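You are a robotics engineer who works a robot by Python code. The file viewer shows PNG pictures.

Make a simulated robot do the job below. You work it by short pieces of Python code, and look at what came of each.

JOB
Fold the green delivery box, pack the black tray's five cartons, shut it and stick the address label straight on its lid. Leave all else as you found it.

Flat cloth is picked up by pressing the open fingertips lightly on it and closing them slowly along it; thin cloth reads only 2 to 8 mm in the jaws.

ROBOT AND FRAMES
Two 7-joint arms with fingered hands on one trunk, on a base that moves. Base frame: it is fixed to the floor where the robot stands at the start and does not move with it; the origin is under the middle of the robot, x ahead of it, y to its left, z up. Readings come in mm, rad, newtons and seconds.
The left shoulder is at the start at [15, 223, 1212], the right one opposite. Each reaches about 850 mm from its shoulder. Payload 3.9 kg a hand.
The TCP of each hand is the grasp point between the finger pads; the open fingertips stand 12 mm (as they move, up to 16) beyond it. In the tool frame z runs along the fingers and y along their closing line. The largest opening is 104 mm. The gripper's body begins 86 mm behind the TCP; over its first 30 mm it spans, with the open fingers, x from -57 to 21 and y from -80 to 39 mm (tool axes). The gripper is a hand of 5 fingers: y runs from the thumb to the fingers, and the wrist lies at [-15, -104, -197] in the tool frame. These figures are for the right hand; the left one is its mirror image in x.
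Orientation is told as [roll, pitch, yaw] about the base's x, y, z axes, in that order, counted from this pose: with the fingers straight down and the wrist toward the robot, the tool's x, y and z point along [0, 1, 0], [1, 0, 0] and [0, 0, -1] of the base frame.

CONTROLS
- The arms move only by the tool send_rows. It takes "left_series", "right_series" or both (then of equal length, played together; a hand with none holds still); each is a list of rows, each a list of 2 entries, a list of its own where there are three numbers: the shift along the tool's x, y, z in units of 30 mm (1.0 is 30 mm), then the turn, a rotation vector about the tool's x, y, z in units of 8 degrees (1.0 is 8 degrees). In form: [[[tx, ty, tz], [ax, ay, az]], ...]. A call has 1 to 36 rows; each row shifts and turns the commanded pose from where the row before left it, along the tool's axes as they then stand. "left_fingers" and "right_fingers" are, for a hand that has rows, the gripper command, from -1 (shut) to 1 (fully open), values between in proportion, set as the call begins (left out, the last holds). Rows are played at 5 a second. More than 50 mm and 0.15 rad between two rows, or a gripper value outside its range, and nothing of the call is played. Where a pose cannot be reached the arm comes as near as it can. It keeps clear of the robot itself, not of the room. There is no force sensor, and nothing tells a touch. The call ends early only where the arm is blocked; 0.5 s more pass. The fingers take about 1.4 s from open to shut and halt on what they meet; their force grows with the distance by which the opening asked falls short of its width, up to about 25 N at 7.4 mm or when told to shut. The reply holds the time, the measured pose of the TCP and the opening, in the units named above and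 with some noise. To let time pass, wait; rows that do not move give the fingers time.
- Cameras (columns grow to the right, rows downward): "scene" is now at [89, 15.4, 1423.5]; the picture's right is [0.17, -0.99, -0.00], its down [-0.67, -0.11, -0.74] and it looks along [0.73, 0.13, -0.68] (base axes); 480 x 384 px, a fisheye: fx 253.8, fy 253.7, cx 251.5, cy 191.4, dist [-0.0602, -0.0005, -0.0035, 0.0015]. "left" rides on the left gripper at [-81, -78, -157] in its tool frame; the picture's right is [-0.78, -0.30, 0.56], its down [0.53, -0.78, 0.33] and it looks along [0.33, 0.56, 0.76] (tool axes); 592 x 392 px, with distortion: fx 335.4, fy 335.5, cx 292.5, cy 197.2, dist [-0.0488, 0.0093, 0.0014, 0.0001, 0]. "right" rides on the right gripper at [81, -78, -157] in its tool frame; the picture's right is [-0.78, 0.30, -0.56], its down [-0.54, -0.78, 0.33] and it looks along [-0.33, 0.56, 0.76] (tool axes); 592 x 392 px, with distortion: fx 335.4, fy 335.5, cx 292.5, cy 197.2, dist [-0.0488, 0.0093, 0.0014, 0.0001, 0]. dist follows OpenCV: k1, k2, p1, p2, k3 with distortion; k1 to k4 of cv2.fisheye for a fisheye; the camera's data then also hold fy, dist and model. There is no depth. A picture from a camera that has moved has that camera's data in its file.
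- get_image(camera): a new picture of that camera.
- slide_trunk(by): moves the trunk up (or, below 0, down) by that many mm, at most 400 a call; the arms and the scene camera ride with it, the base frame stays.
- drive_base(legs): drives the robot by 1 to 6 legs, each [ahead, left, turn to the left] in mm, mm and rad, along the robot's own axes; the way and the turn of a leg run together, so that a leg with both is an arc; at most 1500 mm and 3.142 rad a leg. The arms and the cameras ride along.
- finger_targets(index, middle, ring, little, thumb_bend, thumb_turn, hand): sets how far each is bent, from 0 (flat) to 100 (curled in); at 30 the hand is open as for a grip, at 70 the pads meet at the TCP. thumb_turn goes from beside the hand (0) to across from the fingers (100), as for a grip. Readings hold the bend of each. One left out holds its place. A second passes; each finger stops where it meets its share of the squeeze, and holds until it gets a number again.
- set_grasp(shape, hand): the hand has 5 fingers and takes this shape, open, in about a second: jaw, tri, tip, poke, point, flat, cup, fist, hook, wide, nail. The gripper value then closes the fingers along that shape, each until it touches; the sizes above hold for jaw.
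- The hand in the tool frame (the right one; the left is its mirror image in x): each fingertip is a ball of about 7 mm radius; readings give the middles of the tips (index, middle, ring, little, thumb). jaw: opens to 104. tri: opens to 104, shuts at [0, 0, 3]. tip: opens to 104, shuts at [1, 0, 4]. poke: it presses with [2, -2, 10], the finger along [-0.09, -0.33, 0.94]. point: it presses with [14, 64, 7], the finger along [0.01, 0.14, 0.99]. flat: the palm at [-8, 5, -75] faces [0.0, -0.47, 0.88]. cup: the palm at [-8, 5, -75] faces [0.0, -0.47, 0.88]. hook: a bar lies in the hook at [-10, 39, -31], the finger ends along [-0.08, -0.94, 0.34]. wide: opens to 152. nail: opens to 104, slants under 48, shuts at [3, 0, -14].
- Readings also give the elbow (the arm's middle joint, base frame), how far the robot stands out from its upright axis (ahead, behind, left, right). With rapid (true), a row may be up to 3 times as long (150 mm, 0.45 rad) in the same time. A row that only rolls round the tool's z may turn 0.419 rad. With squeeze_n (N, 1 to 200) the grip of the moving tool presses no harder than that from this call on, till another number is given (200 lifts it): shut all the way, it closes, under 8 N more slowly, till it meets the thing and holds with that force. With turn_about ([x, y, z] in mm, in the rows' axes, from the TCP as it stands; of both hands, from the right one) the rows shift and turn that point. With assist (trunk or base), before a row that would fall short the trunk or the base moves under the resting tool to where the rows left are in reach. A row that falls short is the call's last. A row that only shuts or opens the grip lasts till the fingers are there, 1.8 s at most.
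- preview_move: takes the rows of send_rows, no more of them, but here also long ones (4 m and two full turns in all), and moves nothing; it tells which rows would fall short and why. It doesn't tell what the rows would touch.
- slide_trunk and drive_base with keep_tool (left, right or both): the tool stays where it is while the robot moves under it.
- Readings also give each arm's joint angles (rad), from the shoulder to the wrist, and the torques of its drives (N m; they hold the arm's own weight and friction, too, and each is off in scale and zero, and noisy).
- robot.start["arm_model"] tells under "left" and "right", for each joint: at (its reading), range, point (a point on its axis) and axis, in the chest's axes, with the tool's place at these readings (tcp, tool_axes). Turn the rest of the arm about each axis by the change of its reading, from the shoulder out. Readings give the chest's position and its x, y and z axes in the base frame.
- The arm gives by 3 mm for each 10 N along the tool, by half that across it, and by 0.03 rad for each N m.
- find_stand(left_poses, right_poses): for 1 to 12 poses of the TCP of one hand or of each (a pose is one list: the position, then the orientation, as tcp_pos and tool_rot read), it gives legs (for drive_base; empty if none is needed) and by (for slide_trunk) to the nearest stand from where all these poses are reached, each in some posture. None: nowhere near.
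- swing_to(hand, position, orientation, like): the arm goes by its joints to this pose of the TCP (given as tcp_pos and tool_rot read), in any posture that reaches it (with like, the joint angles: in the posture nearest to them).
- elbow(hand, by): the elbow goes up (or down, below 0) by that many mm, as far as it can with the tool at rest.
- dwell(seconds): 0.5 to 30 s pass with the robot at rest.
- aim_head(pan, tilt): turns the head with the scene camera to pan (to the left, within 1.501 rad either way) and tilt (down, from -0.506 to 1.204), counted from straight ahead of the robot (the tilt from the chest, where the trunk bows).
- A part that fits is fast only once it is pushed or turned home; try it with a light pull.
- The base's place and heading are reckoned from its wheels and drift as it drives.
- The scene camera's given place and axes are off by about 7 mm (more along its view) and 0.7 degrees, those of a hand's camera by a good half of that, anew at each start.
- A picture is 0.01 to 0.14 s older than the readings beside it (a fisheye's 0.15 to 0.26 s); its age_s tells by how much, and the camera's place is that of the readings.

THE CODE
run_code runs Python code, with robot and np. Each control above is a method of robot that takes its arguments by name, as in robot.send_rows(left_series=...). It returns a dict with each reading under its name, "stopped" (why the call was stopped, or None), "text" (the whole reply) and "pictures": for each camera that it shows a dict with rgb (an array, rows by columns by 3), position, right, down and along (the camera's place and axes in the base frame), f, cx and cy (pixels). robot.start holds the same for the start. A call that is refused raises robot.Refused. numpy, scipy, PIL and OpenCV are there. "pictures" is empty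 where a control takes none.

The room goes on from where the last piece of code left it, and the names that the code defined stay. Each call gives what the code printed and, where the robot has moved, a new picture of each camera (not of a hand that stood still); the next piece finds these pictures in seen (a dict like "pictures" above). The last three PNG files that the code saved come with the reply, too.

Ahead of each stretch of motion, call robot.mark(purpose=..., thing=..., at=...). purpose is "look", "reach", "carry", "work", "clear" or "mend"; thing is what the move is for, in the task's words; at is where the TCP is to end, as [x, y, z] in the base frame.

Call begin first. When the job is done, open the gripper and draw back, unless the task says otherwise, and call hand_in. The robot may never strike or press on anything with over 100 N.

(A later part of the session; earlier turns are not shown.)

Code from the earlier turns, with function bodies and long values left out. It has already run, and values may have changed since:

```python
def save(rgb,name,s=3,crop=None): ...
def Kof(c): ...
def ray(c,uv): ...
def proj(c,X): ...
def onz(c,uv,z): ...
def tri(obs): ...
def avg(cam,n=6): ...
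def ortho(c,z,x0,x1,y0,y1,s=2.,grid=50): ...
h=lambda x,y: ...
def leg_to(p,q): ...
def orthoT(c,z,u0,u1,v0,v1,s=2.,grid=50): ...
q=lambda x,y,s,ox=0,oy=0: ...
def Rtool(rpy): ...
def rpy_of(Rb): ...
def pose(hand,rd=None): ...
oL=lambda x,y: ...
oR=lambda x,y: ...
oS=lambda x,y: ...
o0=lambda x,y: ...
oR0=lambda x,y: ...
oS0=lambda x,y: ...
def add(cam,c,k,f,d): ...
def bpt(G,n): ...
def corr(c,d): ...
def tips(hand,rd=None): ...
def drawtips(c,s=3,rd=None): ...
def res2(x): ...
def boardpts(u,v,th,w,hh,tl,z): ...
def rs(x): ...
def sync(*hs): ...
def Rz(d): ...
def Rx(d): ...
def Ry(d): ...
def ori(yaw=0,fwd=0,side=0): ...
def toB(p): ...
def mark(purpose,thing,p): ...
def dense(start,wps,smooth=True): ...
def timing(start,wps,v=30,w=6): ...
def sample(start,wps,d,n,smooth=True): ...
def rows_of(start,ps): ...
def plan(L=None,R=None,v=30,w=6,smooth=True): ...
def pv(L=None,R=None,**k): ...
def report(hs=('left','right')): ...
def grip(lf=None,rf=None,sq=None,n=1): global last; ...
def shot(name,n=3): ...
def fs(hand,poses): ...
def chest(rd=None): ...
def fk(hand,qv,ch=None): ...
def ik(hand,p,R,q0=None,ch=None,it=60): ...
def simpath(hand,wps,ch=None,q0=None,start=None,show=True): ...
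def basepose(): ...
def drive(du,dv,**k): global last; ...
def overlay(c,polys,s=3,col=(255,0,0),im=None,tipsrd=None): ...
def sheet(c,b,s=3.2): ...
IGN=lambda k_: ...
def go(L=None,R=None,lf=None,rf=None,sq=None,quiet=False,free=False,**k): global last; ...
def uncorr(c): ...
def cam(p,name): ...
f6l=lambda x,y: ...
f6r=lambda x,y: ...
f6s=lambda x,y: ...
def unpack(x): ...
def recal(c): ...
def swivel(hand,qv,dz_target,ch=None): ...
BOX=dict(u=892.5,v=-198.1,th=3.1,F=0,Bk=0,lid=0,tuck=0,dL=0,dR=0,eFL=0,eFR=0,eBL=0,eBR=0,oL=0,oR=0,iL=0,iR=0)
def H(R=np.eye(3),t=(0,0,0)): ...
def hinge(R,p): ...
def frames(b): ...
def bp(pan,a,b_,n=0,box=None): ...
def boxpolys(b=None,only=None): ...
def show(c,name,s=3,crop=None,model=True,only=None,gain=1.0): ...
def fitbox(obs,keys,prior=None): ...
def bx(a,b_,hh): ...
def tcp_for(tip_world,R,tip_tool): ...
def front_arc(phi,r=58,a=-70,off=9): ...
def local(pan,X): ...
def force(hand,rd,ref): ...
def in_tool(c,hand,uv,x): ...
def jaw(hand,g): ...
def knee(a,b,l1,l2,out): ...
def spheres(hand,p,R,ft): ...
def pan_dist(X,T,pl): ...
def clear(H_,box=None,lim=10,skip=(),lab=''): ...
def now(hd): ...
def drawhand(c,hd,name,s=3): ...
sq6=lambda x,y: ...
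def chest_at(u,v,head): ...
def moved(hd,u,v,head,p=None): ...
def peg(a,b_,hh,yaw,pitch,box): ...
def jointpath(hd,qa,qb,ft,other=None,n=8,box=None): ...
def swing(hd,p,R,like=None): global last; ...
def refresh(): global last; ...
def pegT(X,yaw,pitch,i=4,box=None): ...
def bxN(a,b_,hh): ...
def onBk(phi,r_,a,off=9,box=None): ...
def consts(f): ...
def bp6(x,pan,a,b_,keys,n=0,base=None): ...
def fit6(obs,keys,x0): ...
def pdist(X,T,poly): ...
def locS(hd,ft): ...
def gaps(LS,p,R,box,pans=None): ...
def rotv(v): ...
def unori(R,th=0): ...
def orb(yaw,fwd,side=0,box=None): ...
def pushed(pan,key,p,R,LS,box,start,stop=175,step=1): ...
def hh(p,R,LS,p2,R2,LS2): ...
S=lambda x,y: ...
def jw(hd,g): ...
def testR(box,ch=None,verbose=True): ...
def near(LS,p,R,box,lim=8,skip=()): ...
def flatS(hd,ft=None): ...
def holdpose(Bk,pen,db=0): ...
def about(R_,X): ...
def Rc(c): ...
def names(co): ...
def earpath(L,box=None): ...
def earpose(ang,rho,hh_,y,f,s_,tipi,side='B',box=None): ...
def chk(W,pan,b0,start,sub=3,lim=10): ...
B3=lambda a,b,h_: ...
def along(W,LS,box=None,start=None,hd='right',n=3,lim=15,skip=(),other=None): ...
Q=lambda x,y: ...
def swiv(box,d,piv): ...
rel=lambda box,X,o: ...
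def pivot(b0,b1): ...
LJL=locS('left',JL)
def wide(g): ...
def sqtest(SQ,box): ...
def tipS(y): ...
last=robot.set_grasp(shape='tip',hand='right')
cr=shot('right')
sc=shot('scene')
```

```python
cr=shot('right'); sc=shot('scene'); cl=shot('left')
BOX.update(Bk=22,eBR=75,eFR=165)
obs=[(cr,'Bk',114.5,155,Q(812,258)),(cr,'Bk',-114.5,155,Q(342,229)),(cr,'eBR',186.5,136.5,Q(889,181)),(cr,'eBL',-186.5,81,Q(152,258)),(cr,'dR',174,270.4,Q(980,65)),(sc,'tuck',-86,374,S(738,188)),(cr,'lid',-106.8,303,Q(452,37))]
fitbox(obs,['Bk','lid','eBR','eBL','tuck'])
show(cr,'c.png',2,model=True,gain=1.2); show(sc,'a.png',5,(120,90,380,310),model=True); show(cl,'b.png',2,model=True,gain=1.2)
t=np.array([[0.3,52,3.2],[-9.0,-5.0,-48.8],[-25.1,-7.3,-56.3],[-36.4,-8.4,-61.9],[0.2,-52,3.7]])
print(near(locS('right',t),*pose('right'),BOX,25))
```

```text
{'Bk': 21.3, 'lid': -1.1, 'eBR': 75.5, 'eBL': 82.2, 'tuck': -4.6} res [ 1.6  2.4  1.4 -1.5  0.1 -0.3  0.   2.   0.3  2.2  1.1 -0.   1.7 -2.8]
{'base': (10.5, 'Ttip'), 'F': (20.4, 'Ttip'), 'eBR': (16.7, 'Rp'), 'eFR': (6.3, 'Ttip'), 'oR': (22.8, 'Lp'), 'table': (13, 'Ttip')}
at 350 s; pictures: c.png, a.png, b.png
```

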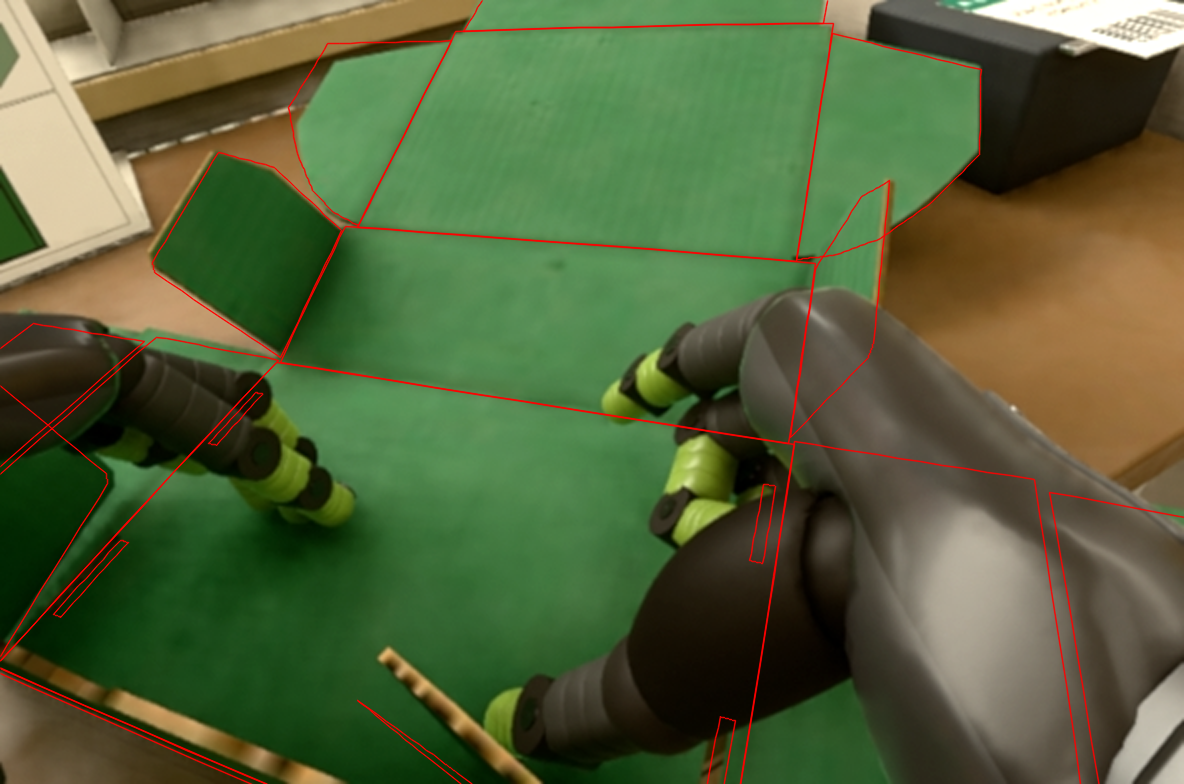

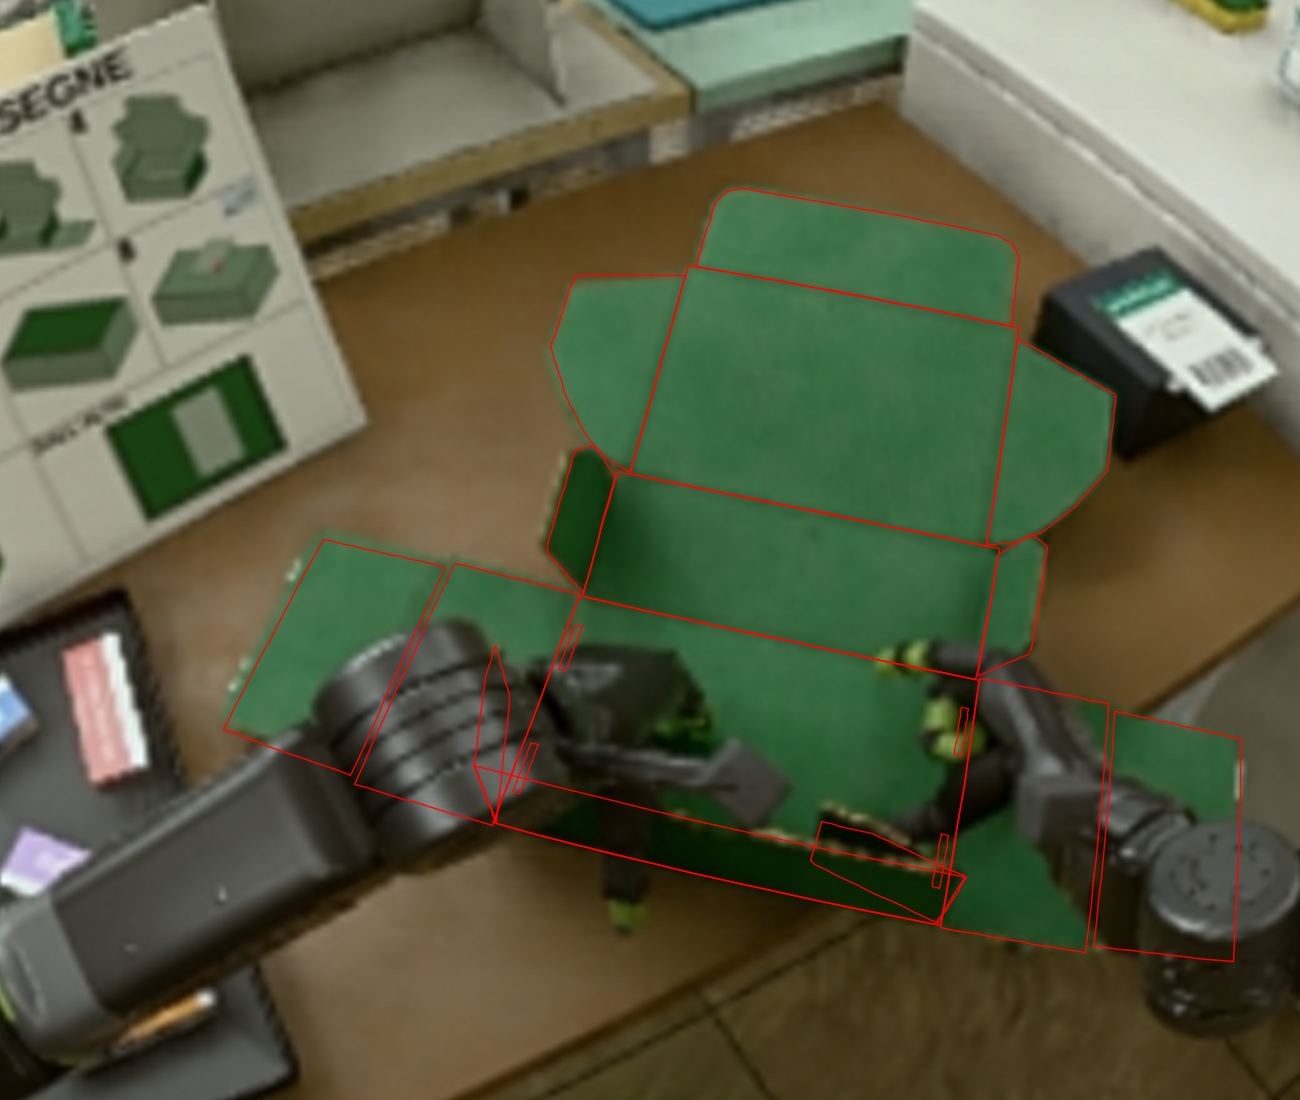

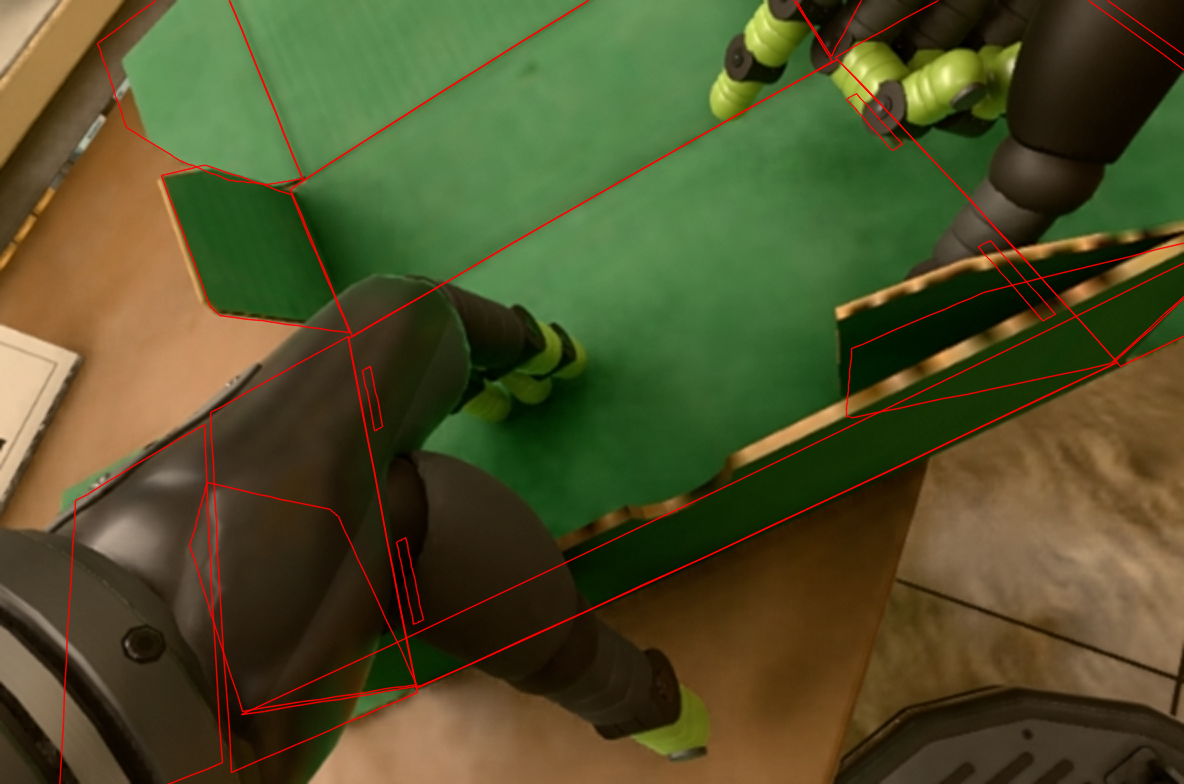

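```python
BOX['eFR']=158
def tipS(y):
    t=np.array([[0.3,y,4],[-9.0,-5.0,-48.8],[-25.1,-7.3,-56.3],[-36.4,-8.4,-61.9],[0.2,-y-1,3.5]]); return t,locS('right',t)
t,LS=tipS(23); Rt=orb(0,0,45)
Wd=[rel(BOX,(105,-4,32),(0,4,45)),rel(BOX,(170,-8,42),(0,0,45))]
along(Wd,LS,dict(BOX,eFR=85),n=3,lim=12,skip=('eFR',))
We=[]
for Bk_,ang,n_ in((21,72,-22),(21,90,-8),(17,115,-8),(9,138,-8),(2,152,-8),(0,160,-8)):
    b=dict(BOX,Bk=Bk_,eBR=ang,eFR=85); X=bp('eBR',114.5+52,76+38,n_,b); p=tcp_for(X,Rt,t[0]); We.append((p,Rt))
    print(Bk_,ang,local('base',X).round(),pushed('eBR','eBR',p,Rt,LS,b,60),near(LS,p,Rt,b,15,skip=('eBR',)))
along(We[:1],LS,dict(BOX,eFR=85),start=Wd[-1],n=4,lim=15)
simpath('right',Wd+We,q0=np.array(last['right_joint angles']));
b=dict(BOX,Bk=0,lid=0); print([bp(*x,0,b).round() for x in(('dR',174,218),('dR',174,270),('dR',107,295),('tuck',102,358),('tuck',86,374))])
```

```text
* [67.  4. 30.] {} 
  [80.  1. 31.] {} 
  [92. -1. 31.] {'eBR': (11.9, 'Mp')} 
* [105.  -4.  32.] {} 
  [127.  -5.  35.] {} 
  [148.  -7.  39.] {} 
* [170.  -8.  42.] {} 
21 72 [151.  96.  53.] (61, 'Ttip', [185, 70, -3]) {}
21 90 [122.  93.  62.] (90, 'Itip', [167, 114, -7]) {}
17 115 [100.  98.  59.] (115, 'Itip', [167, 114, -7]) {}
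9 138 [ 81. 107.  46.] (138, 'Itip', [167, 114, -7]) {}
2 152 [ 72. 113.  33.] (152, 'Itip', [167, 114, -7]) {}
0 160 [ 68. 114.  25.] (160, 'Itip', [167, 114, -7]) {}
* [170.  -8.  42.] {} 
  [166.  12.  46.] {} 
  [162.  33.  49.] {} 
  [158.  53.  53.] {} 
* [155.  73.  56.] {'eBR': (14.2, 'Ttip')} 
right [ 916.1 -270.8  854. ] err 0/0 worst 0 elbow [1102. -675. 1114.] wrist [ 943. -457.  975.] q [0.92, 1.15, -1.73, 2.17, 2.78, 0.66, -0.58]
right [ 959.4 -319.4  864. ] err 0/0 worst 0 elbow [1099. -731. 1156.] wrist [ 993. -499.  993.] q [0.95, 1.37, -1.74, 2.19, 2.81, 0.44, -0.55]
right [1005.6 -250.9  878.1] err 0/0 worst 0 elbow [1117. -657. 1193.] wrist [1039. -431. 1007.] q [1.55, 1.17, -2.26, 1.98, 2.82, 0.36, -0.31]
right [ 982.6 -232.8  886.8] err 0/0 worst 0 elbow [1119. -622. 1209.] wrist [1016. -413. 1016.] q [1.66, 1.07, -2.38, 2.02, 2.83, 0.46, -0.22]
right [ 969.8 -213.5  884. ] err 0/0 worst 0 elbow [1116. -591. 1212.] wrist [1003. -393. 1013.] q [1.67, 0.97, -2.4, 2.0, 2.83, 0.51, -0.16]
right [ 963.4 -193.6  870.8] err 0/0 worst 0 elbow [1112. -567. 1203.] wrist [ 997. -373. 1000.] q [1.62, 0.9, -2.36, 1.93, 2.83, 0.52, -0.13]
right [ 961.1 -183.3  857.4] err 0/0 worst 0 elbow [1109. -554. 1192.] wrist [ 994. -363.  986.] q [1.57, 0.86, -2.34, 1.88, 2.81, 0.53, -0.1]
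right [ 959.1 -179.7  849.9] err 0/0 worst 0 elbow [1107. -549. 1186.] wrist [ 992. -359.  979.] q [1.54, 0.84, -2.32, 1.86, 2.8, 0.53, -0.09]
[array([1121., -162.,  822.]), array([1158., -125.,  822.]), array([1128.,  -60.,  822.]), array([1169.,  -12.,  818.]), array([1168.,   11.,  816.])]
at 350 s; pictures: none, as the robot has not moved
```

```python
print(onz(cr,Q(1000,192),820.5),onz(cr,Q(868,110),820.5))
mark('reach','back right ear of the green delivery box',We[0][0])
go(R=[Wd[0]+(9,),Wd[1],We[0]],v=22,rf=-.4)
print(last['right_fingertips'])
BOX['eFR']=85
cr=shot('right'); sc=shot('scene'); cl=shot('left')
show(cr,'c.png',2,model=True,gain=1.2); show(sc,'a.png',5,(120,90,380,310),model=True); show(cl,'b.png',2,model=True,gain=1.2)
```

```text
[[1185.6 -137.8  820.5]] [[1210.7  -13.6  820.5]]
right at [1005.2 -249.4  876.9] err [-0.4  1.5 -1.2] rot err [ 0.1  0.3 -0.1] w 30.6 elbow [1117.8 -658.8 1183.3] tq [13.45, 0.77, 8.05, 2.38, -0.37, 0.12, -0.06]
[[0.3, 22.4, 4.4], [-8.0, -2.9, -46.9], [-24.3, -7.1, -54.7], [-36.4, -8.4, -61.9], [-0.3, -23.3, 3.2]]
at 353 s; pictures: scene, right, left, c.png, a.png, b.png
```

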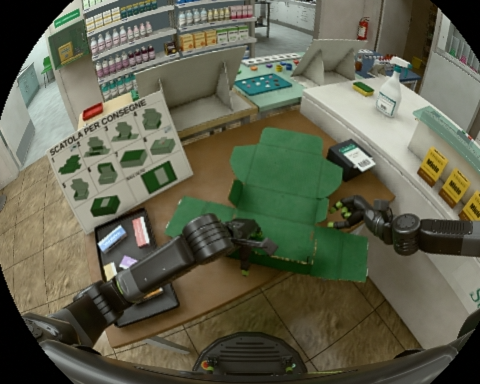

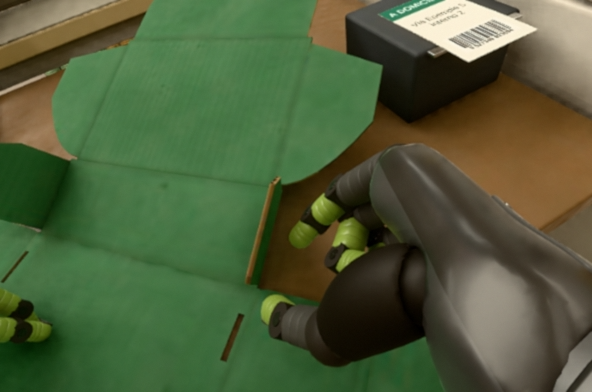

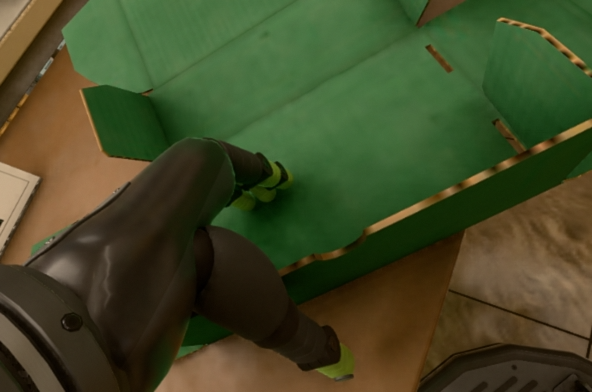

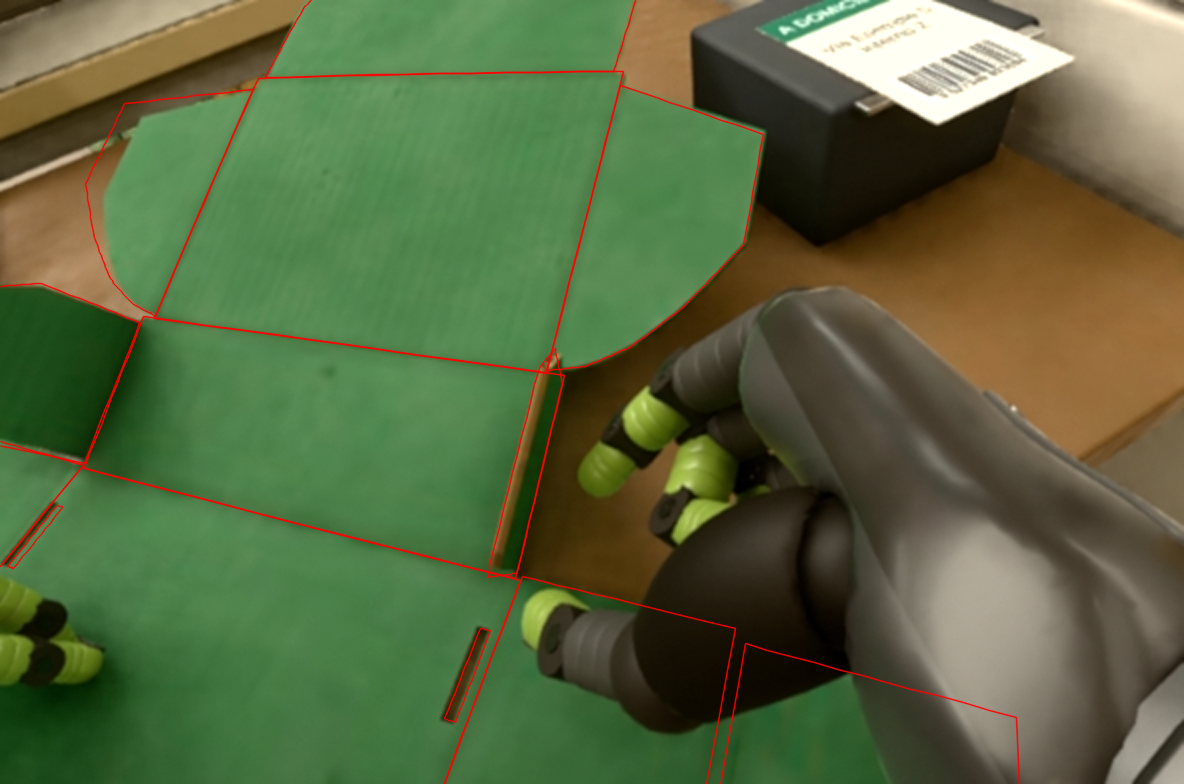

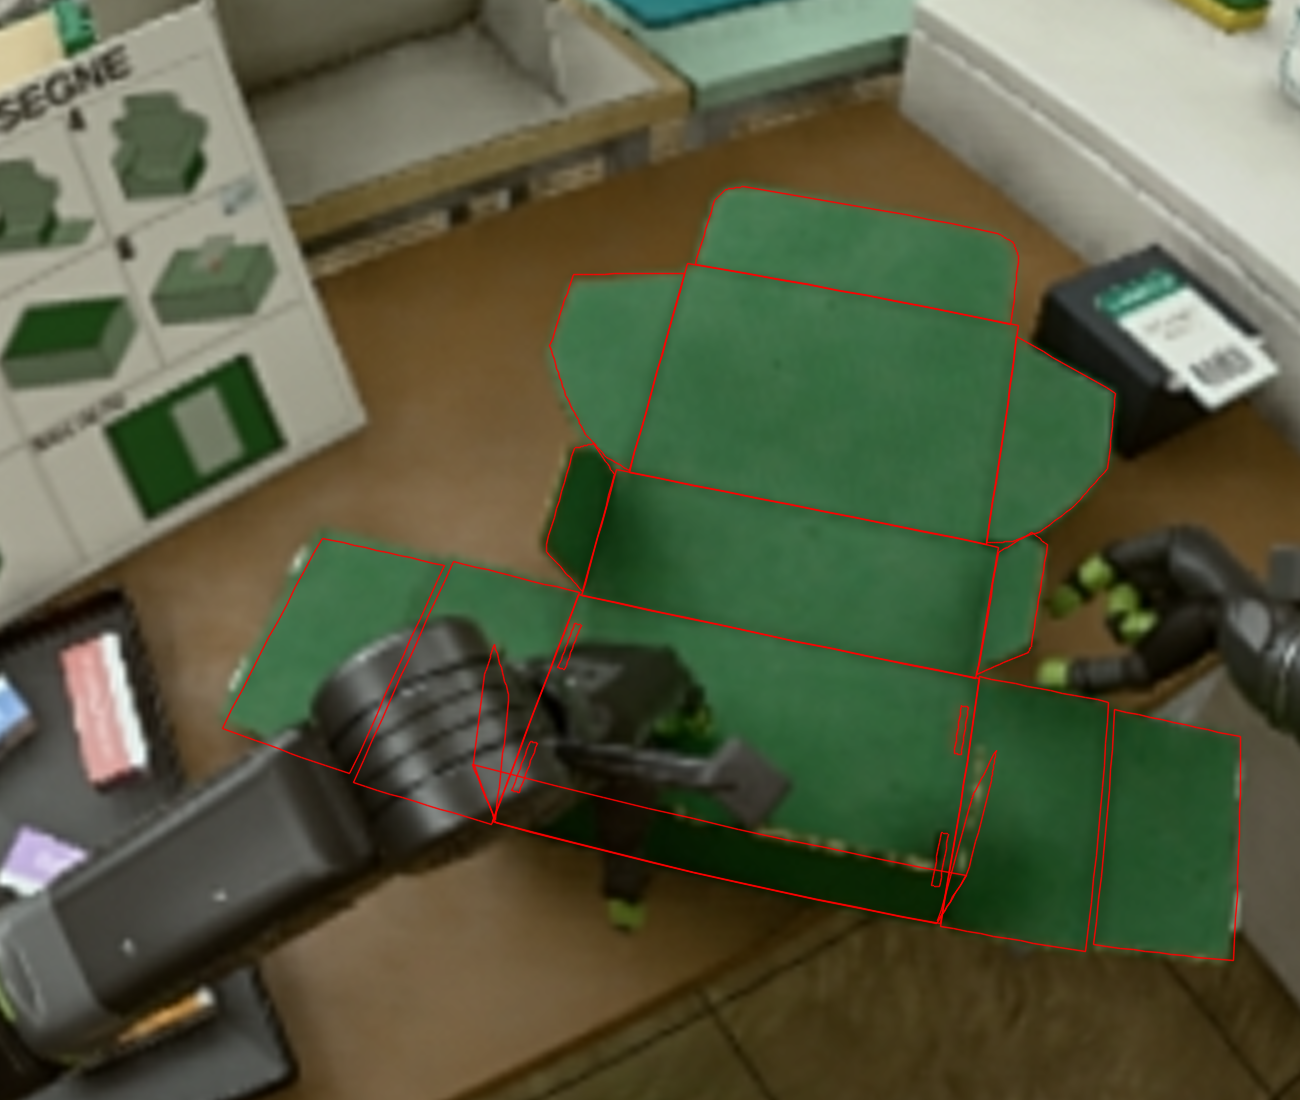

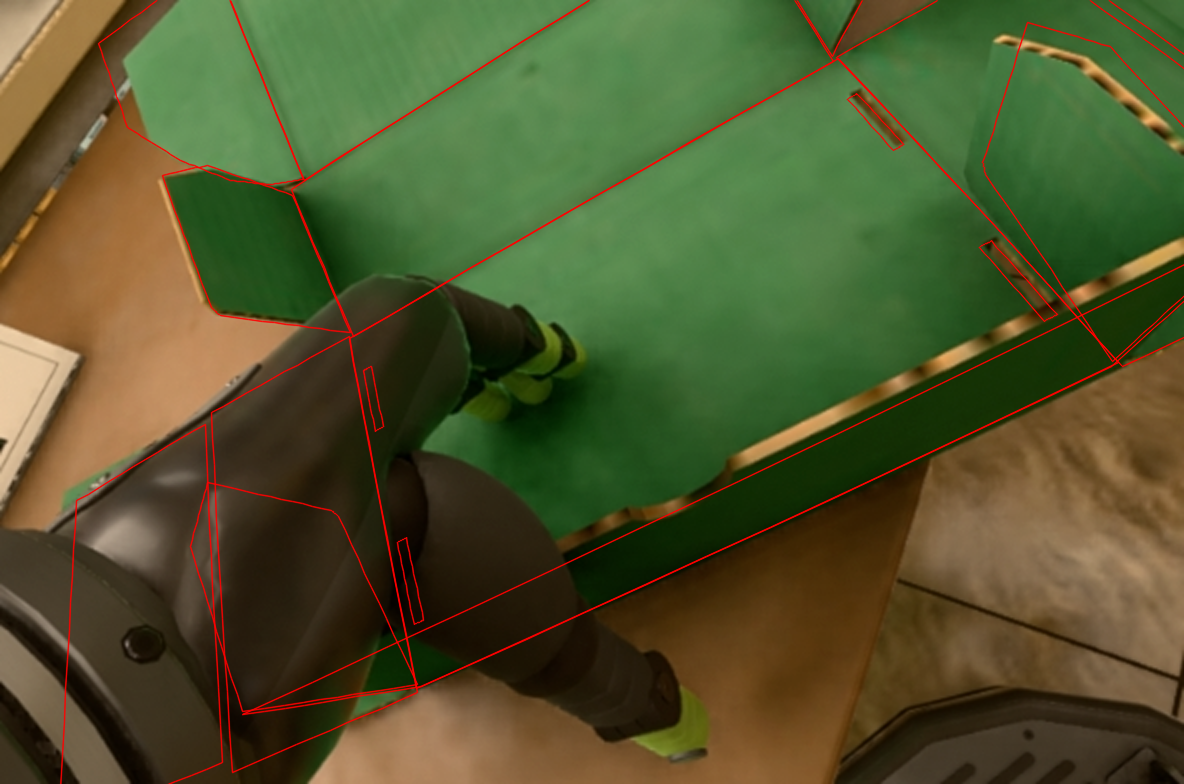

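```python
BOX.update(eFR=91,F=86)
We=[]
for Bk_,ang,n_ in((21,88,-9),(17,113,-9),(9,134,-9),(3,145,-9),(1,151,-9)):
    b=dict(BOX,Bk=Bk_,eBR=ang); X=bp('eBR',114.5+52,76+31,n_,b); We.append((tcp_for(X,Rt,t[0]),Rt))
mark('work','back right ear of the green delivery box',We[-1][0])
go(R=We,v=14)
cr=shot('right'); BOX.update(Bk=2,eBR=152); show(cr,'c.png',2,model=True,gain=1.2); cl=shot('left'); show(cl,'b.png',2,model=True,gain=1.2)
```

```text
right at [ 955.1 -188.5  859.9] err [-2.2  0.1  1.7] rot err [ 0.2  0.2 -0.1] w 30.6 elbow [1110.9 -565.9 1182.3] tq [17.08, 0.47, 7.96, 1.78, -0.65, 0.19, 0.0]
at 356 s; pictures: scene, right, left, c.png, b.png
```

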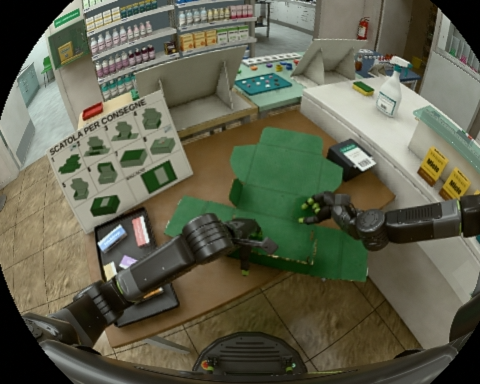

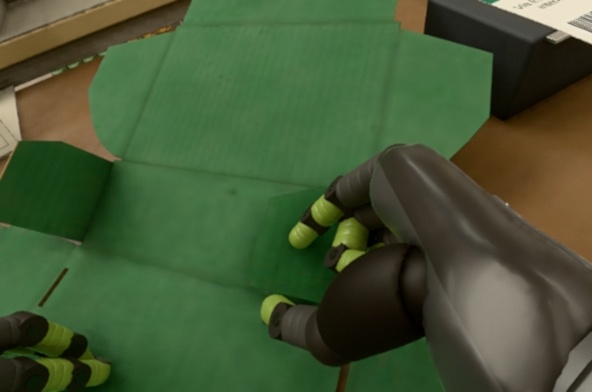

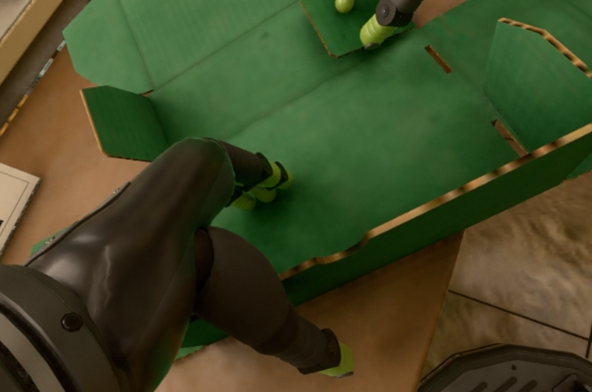

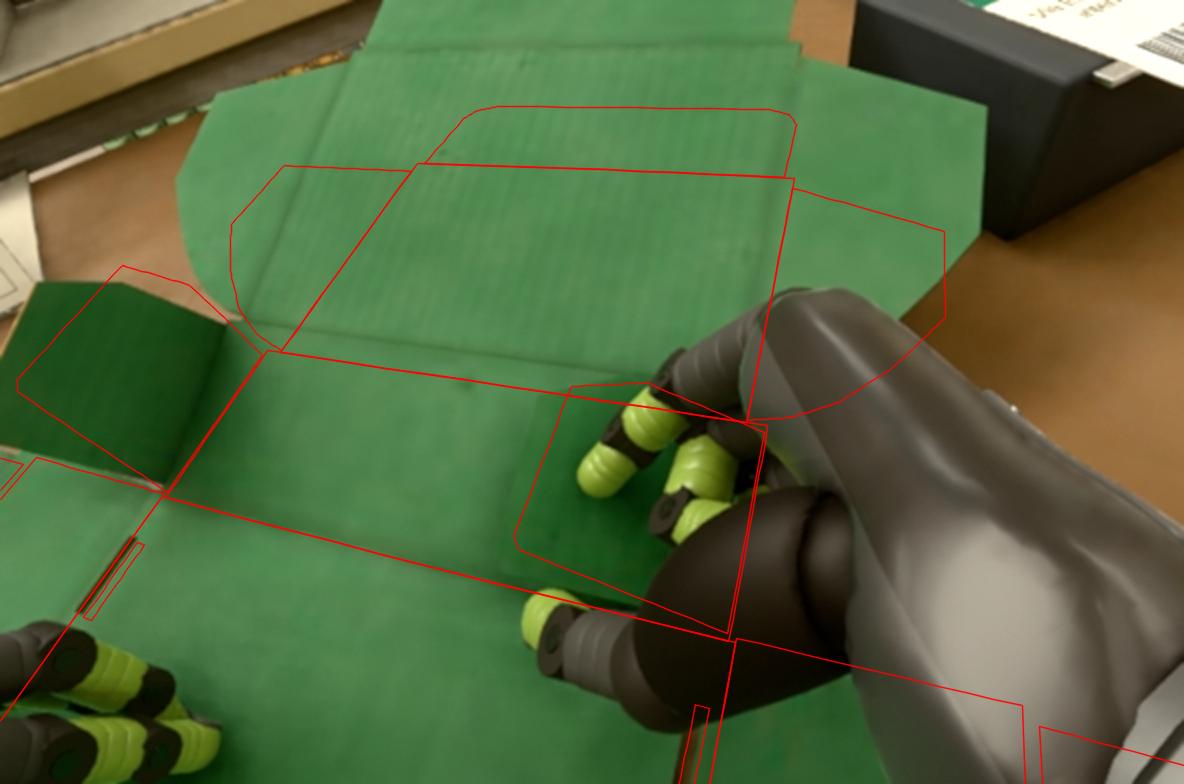

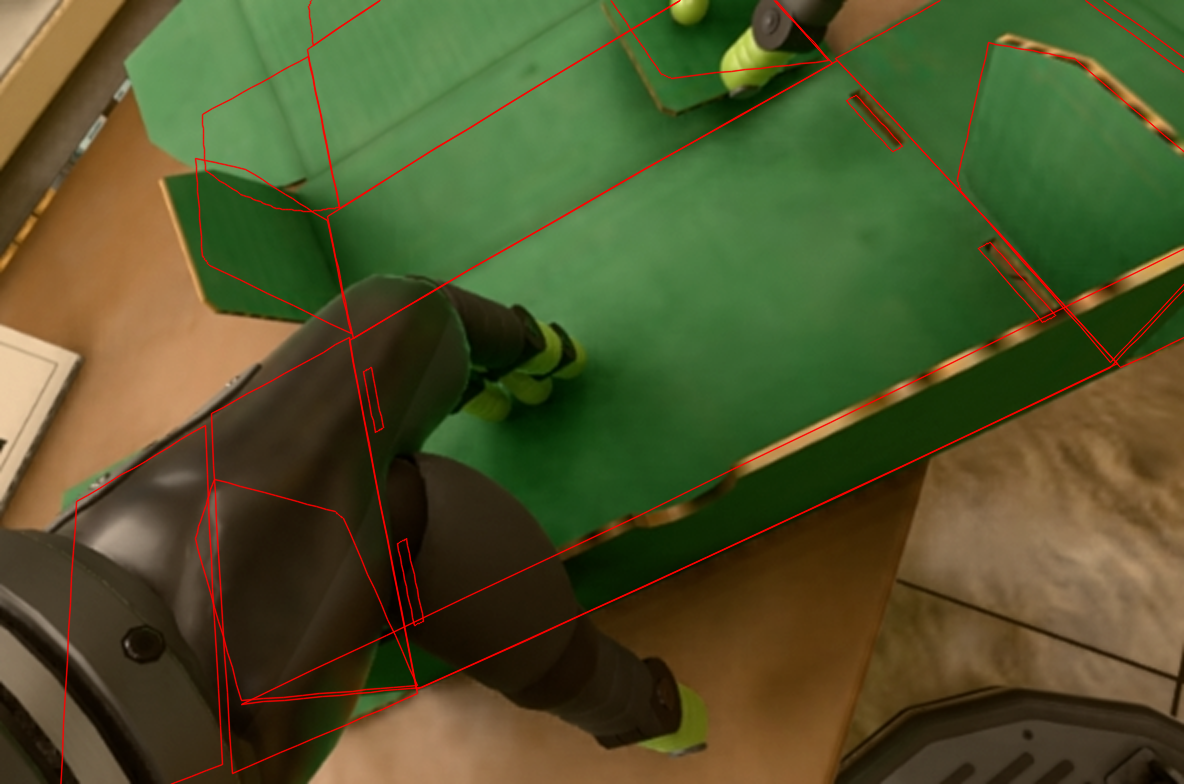

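```python
BOX.update(Bk=21.3); fitbox([(cl,'eBR',186.5,81,Q(670,112))],['eBR'])
BOX['eBR']=89
Wr=[]
for ang,n_ in((135,-10),(110,-10),(88,-12)):
    X=bp('eBR',114.5+52,76+31,n_,dict(BOX,eBR=ang)); Wr.append((tcp_for(X,Rt,t[0]),Rt))
Rq=orb(90,0,-20)
def pinchpt(Bk_,ang=89,rho=54,hw=50): return bp('eBR',114.5+rho,76+hw,0,dict(BOX,Bk=Bk_,eBR=ang))
tq,LSq=tipS(23); tq0,LSq0=tipS(8)
Pq=lambda Bk_,up=0: tcp_for(pinchpt(Bk_)+[0,0,up],Rq,(0,0,3))
Wr+=[(bx(135,80,100),orb(35,0,22)),(Pq(21.3,42),Rq)]
along(Wr[2:]+[(Pq(21.3),Rq)],LSq,BOX,start=Wr[1],n=3,lim=15)
for Bk_ in(21,40,60,75,91): print(Bk_,local('base',Pq(Bk_)).round(),near(LSq0,Pq(Bk_),Rq,dict(BOX,Bk=Bk_),20,skip=('eBR',)),hh(Pq(Bk_),Rq,LSq0,*pose('left'),LJL))
simpath('right',Wr+[(Pq(x),Rq) for x in(21,60,91)],q0=np.array(last['right_joint angles'])); pv(R=Wr)
```

```text
{'eBR': 160.0} res [-1.8 -0.6]
* [109.  63.  63.] {'eBR': (-8.3, 'Id')} 
  [117.  63.  62.] {'eBR': (-5.9, 'Itip')} 
  [124.  63.  62.] {'eBR': (-2.3, 'Itip')} 
* [131.  63.  62.] {'eBR': (5.1, 'Itip')} 
  [133.  69.  75.] {'eBR': (1.9, 'Itip')} 
  [134.  74.  87.] {'eBR': (-1.0, 'Itip')} 
* [135.  80. 100.] {'eBR': (3.1, 'Itip')} 
  [128.  87. 104.] {'eBR': (8.0, 'Itip')} 
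  [122.  95. 109.] {} 
* [115. 102. 113.] {} 
  [115. 102.  99.] {} 
  [115. 102.  85.] {} 
* [115. 102.  71.] {} 
21 [115. 102.  71.] {} (138, 'Ip', 'palm')
40 [115.  79.  76.] {} (127, 'Ip', 'palm')
60 [115.  53.  73.] {} (116, 'Ip', 'palm')
75 [115.  36.  65.] {} (107, 'Mp', 'Ip')
91 [115.  20.  52.] {'eFR': (16.6, 'Id')} (100, 'Mp', 'Ip')
right [ 953.1 -209.1  876.7] err 0/0 worst 0 elbow [1114. -577. 1206.] wrist [ 986. -389. 1006.] q [1.64, 0.93, -2.39, 2.01, 2.84, 0.57, -0.15]
right [ 966.1 -226.2  884.6] err 0/0 worst 0 elbow [1118. -603. 1212.] wrist [ 999. -406. 1013.] q [1.68, 1.0, -2.41, 2.04, 2.82, 0.52, -0.17]
right [ 982.1 -241.7  883.9] err 0/0 worst 0 elbow [1119. -626. 1211.] wrist [1015. -422. 1013.] q [1.69, 1.07, -2.42, 2.04, 2.78, 0.47, -0.18]
right [ 996.5 -232.3  922. ] err 0/0 worst 17 elbow [1109. -591. 1278.] wrist [1065. -350. 1099.] q [2.01, 0.93, -2.52, 1.86, 1.78, -0.19, 0.46]
right [ 998.1 -202.9  935.3] err 0/0 worst 0 elbow [1108. -572. 1268.] wrist [1035. -314. 1126.] q [1.93, 0.89, -2.3, 1.86, 1.68, -0.35, -0.58]
right [ 998.3 -202.7  893.1] err 0/0 worst 0 elbow [1107. -555. 1252.] wrist [1035. -314. 1084.] q [1.84, 0.85, -2.34, 1.81, 1.6, -0.25, -0.53]
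right [ 963.8 -237.5  895.1] err 0/0 worst 0 elbow [1112. -579. 1248.] wrist [1000. -349. 1086.] q [1.84, 0.92, -2.32, 2.0, 1.12, -0.32, -0.07]
right [ 940.5 -261.   873.9] err 0/0 worst 0 elbow [1117. -595. 1215.] wrist [ 977. -372. 1064.] q [1.68, 0.99, -2.21, 2.09, 0.85, -0.4, 0.1]
22 rows: ['right hand would fall short: row 7, 8, 9, 10, 18 (row 7: joint 3, 5 at its end (1 is at the shoulder); short by 8.0 mm and 0.087 rad; another posture of the arm reaches the last pose; with assist the robot looks for a place from which the rows are in reach)']
at 359 s; pictures: scene
```

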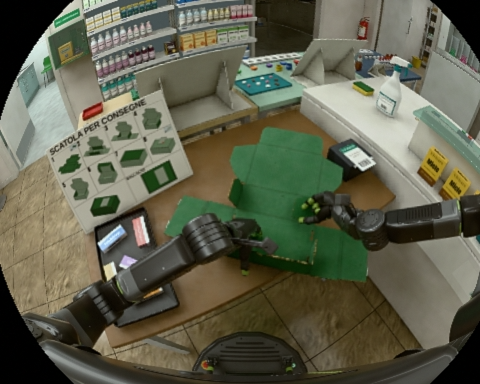

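```python
print(last['right_joint angles'])
for X,o in(((160,60,85),(35,0,35)),((165,55,85),(45,10,30)),((160,60,90),(30,-12,35)),((170,50,80),(30,0,45)),((170,50,85),(50,20,25))):
    W=Wr[:3]+[rel(BOX,X,o),(Pq(21.3,42),Rq)]
    print(X,o); pv(R=W+[(Pq(21.3),Rq)])
```

```text
[1.525, 0.899, -2.265, 1.92, 2.864, 0.538, -0.204]
(160, 60, 85) (35, 0, 35)
24 rows: ['every row is in reach']
(165, 55, 85) (45, 10, 30)
24 rows: ['every row is in reach']
(160, 60, 90) (30, -12, 35)
25 rows: ['right hand would fall short: row 6, 7 (row 6: joint 3, 5 at its end (1 is at the shoulder); short by 5.0 mm and 0.052 rad; another posture of the arm reaches the last pose; with assist the robot looks for a place from which the rows are in reach)']
(170, 50, 80) (30, 0, 45)
25 rows: ['every row is in reach']
(170, 50, 85) (50, 20, 25)
24 rows: ['every row is in reach']
at 361 s; pictures: scene
```

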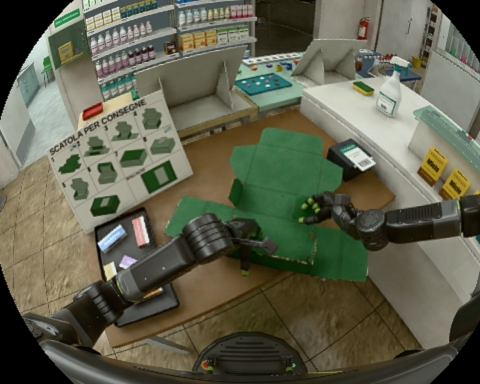

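```python
W=[w_+(14,) for w_ in Wr[:3]]+[rel(BOX,(165,57,88),(45,10,30)),(Pq(21.3,42),Rq)]
along(W[3:],LSq,BOX,start=W[2][:2],n=4,lim=15)
mark('reach','back right ear of the green delivery box',Pq(21.3))
go(R=W,v=25,w=7)
print(last['right_joint angles'],last['right_fingertips'])
cr=shot('right'); show(cr,'c.png',2,model=True,gain=1.2); sc=shot('scene'); show(sc,'a.png',5,(120,90,380,310),model=True)
```

```text
* [131.  63.  62.] {'eBR': (5.1, 'Itip')} 
  [140.  62.  68.] {'eBR': (9.2, 'Itip')} 
  [148.  60.  75.] {'eBR': (13.4, 'Itip')} 
  [157.  59.  81.] {} 
* [165.  57.  88.] {} 
  [153.  68.  94.] {'eBR': (14.8, 'Itip')} 
  [140.  79. 101.] {'eBR': (10.1, 'Itip')} 
  [128.  91. 107.] {'eBR': (14.3, 'Itip')} 
* [115. 102. 113.] {} 
right at [ 998.  -203.6  934.6] err [-0.1 -0.7 -0.7] rot err [-0.2  0.1 -0. ] w 30.6 elbow [1116.7 -585.6 1228.1] tq [19.08, -1.17, 9.38, 0.47, 0.15, 0.45, -0.07]
[1.733, 0.974, -2.032, 1.869, 1.553, -0.503, -0.546] [[0.0, 22.4, 3.4], [-8.0, -2.9, -46.9], [-24.3, -7.1, -54.7], [-36.4, -8.4, -61.9], [-0.3, -23.3, 3.2]]
at 367 s; pictures: scene, right, c.png, a.png
```

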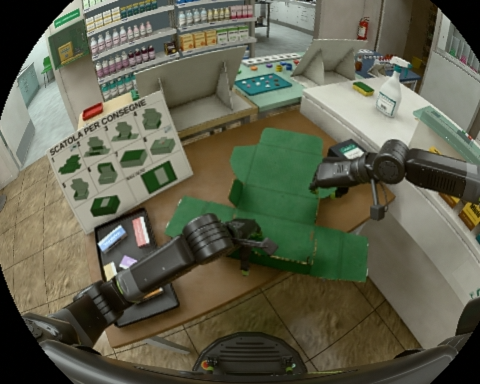

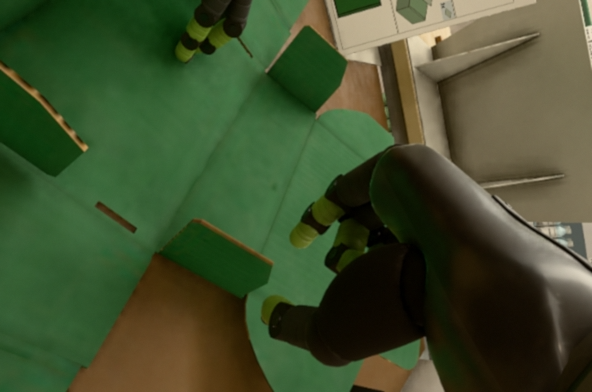

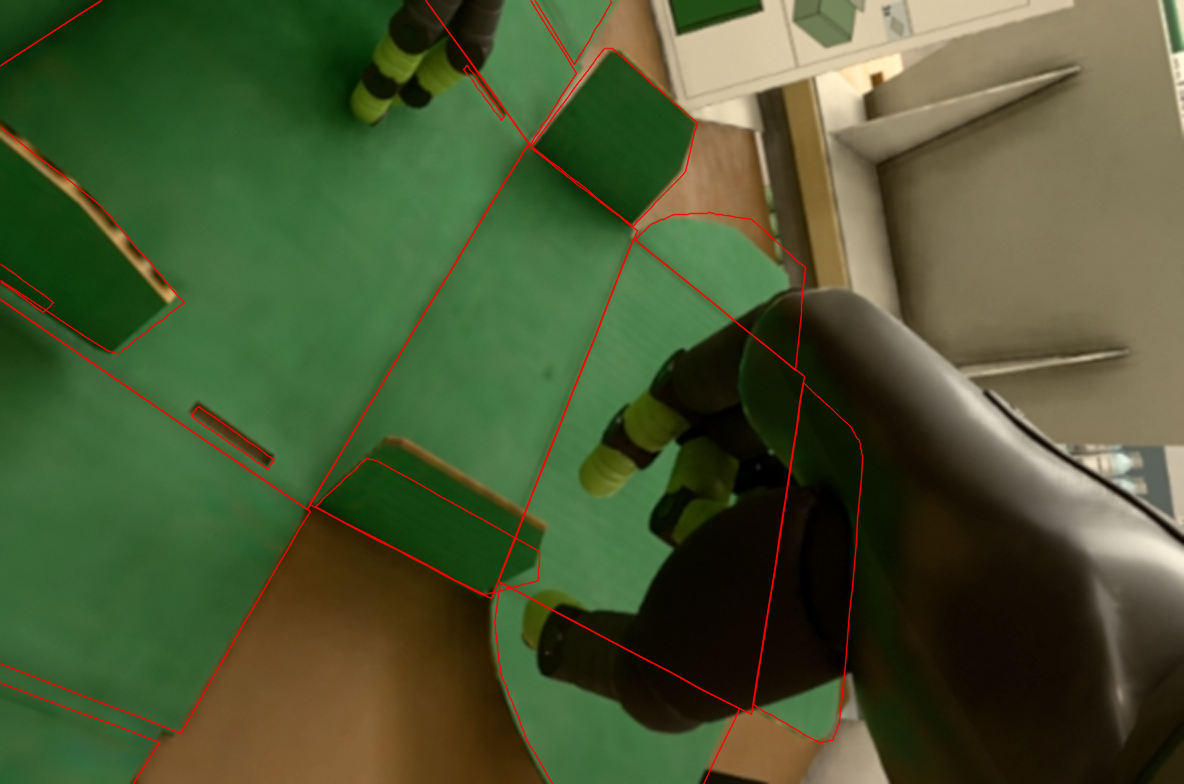

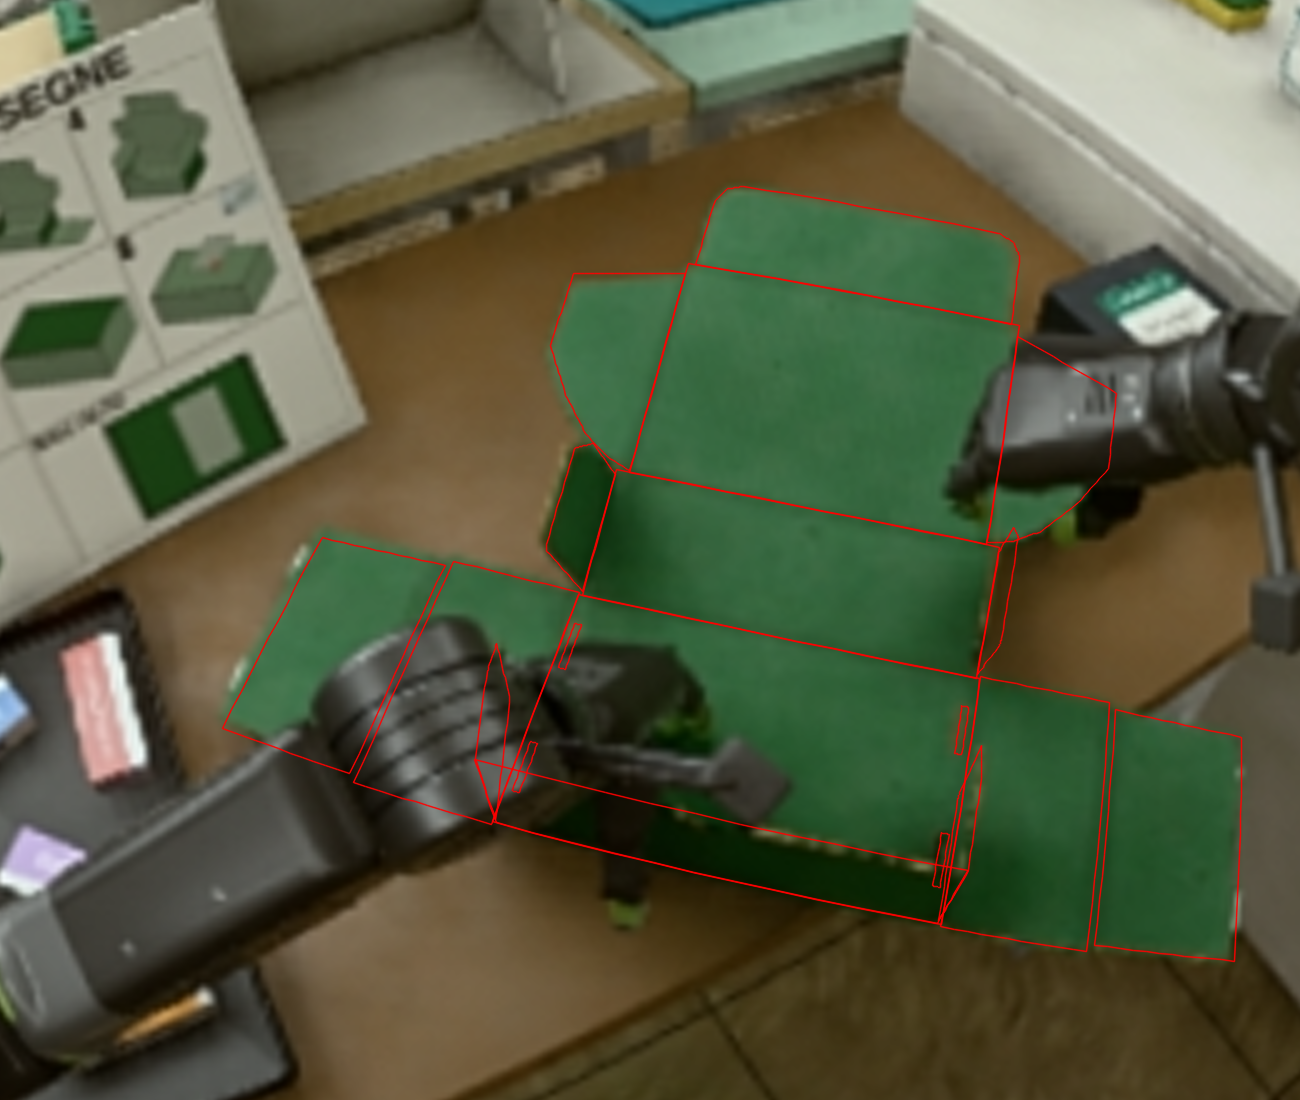

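```python
fitbox([(cr,'eBR',186.5,81,Q(390,440)),(cr,'eBR',186.5,136.5,Q(545,525))],['eBR'])
Pq=lambda Bk_,ang,up=0: tcp_for(pinchpt(Bk_,ang,52,46)+[0,0,up],Rq,(0,0,3))
go(R=[(Pq(21.3,BOX['eBR']),Rq)],v=18,quiet=True)
grip(rf=-1,sq=15)
print(last['right_fingertips'],last['right_width'])
cr=shot('right'); show(cr,'c.png',2,model=True,gain=1.4)
```

```text
{'eBR': 95.3} res [ 0.4 -1.   1.   1.5]
right at [ 992.6 -200.8  888.1] err [ 0.7  0.1 -1.7] rot err [-0.2  0.2 -0.2] w 0.0 elbow [1114.6 -570.4 1210.3] tq [18.71, -0.53, 9.07, 1.27, -0.04, 0.53, 0.0]
[[0.9, 5.5, 3.7], [-8.0, -4.4, -54.4], [-24.0, -7.1, -61.5], [-36.2, -7.1, -67.2], [-0.1, -6.3, 2.5]] 0.0
at 373 s; pictures: scene, right, left, c.png
```

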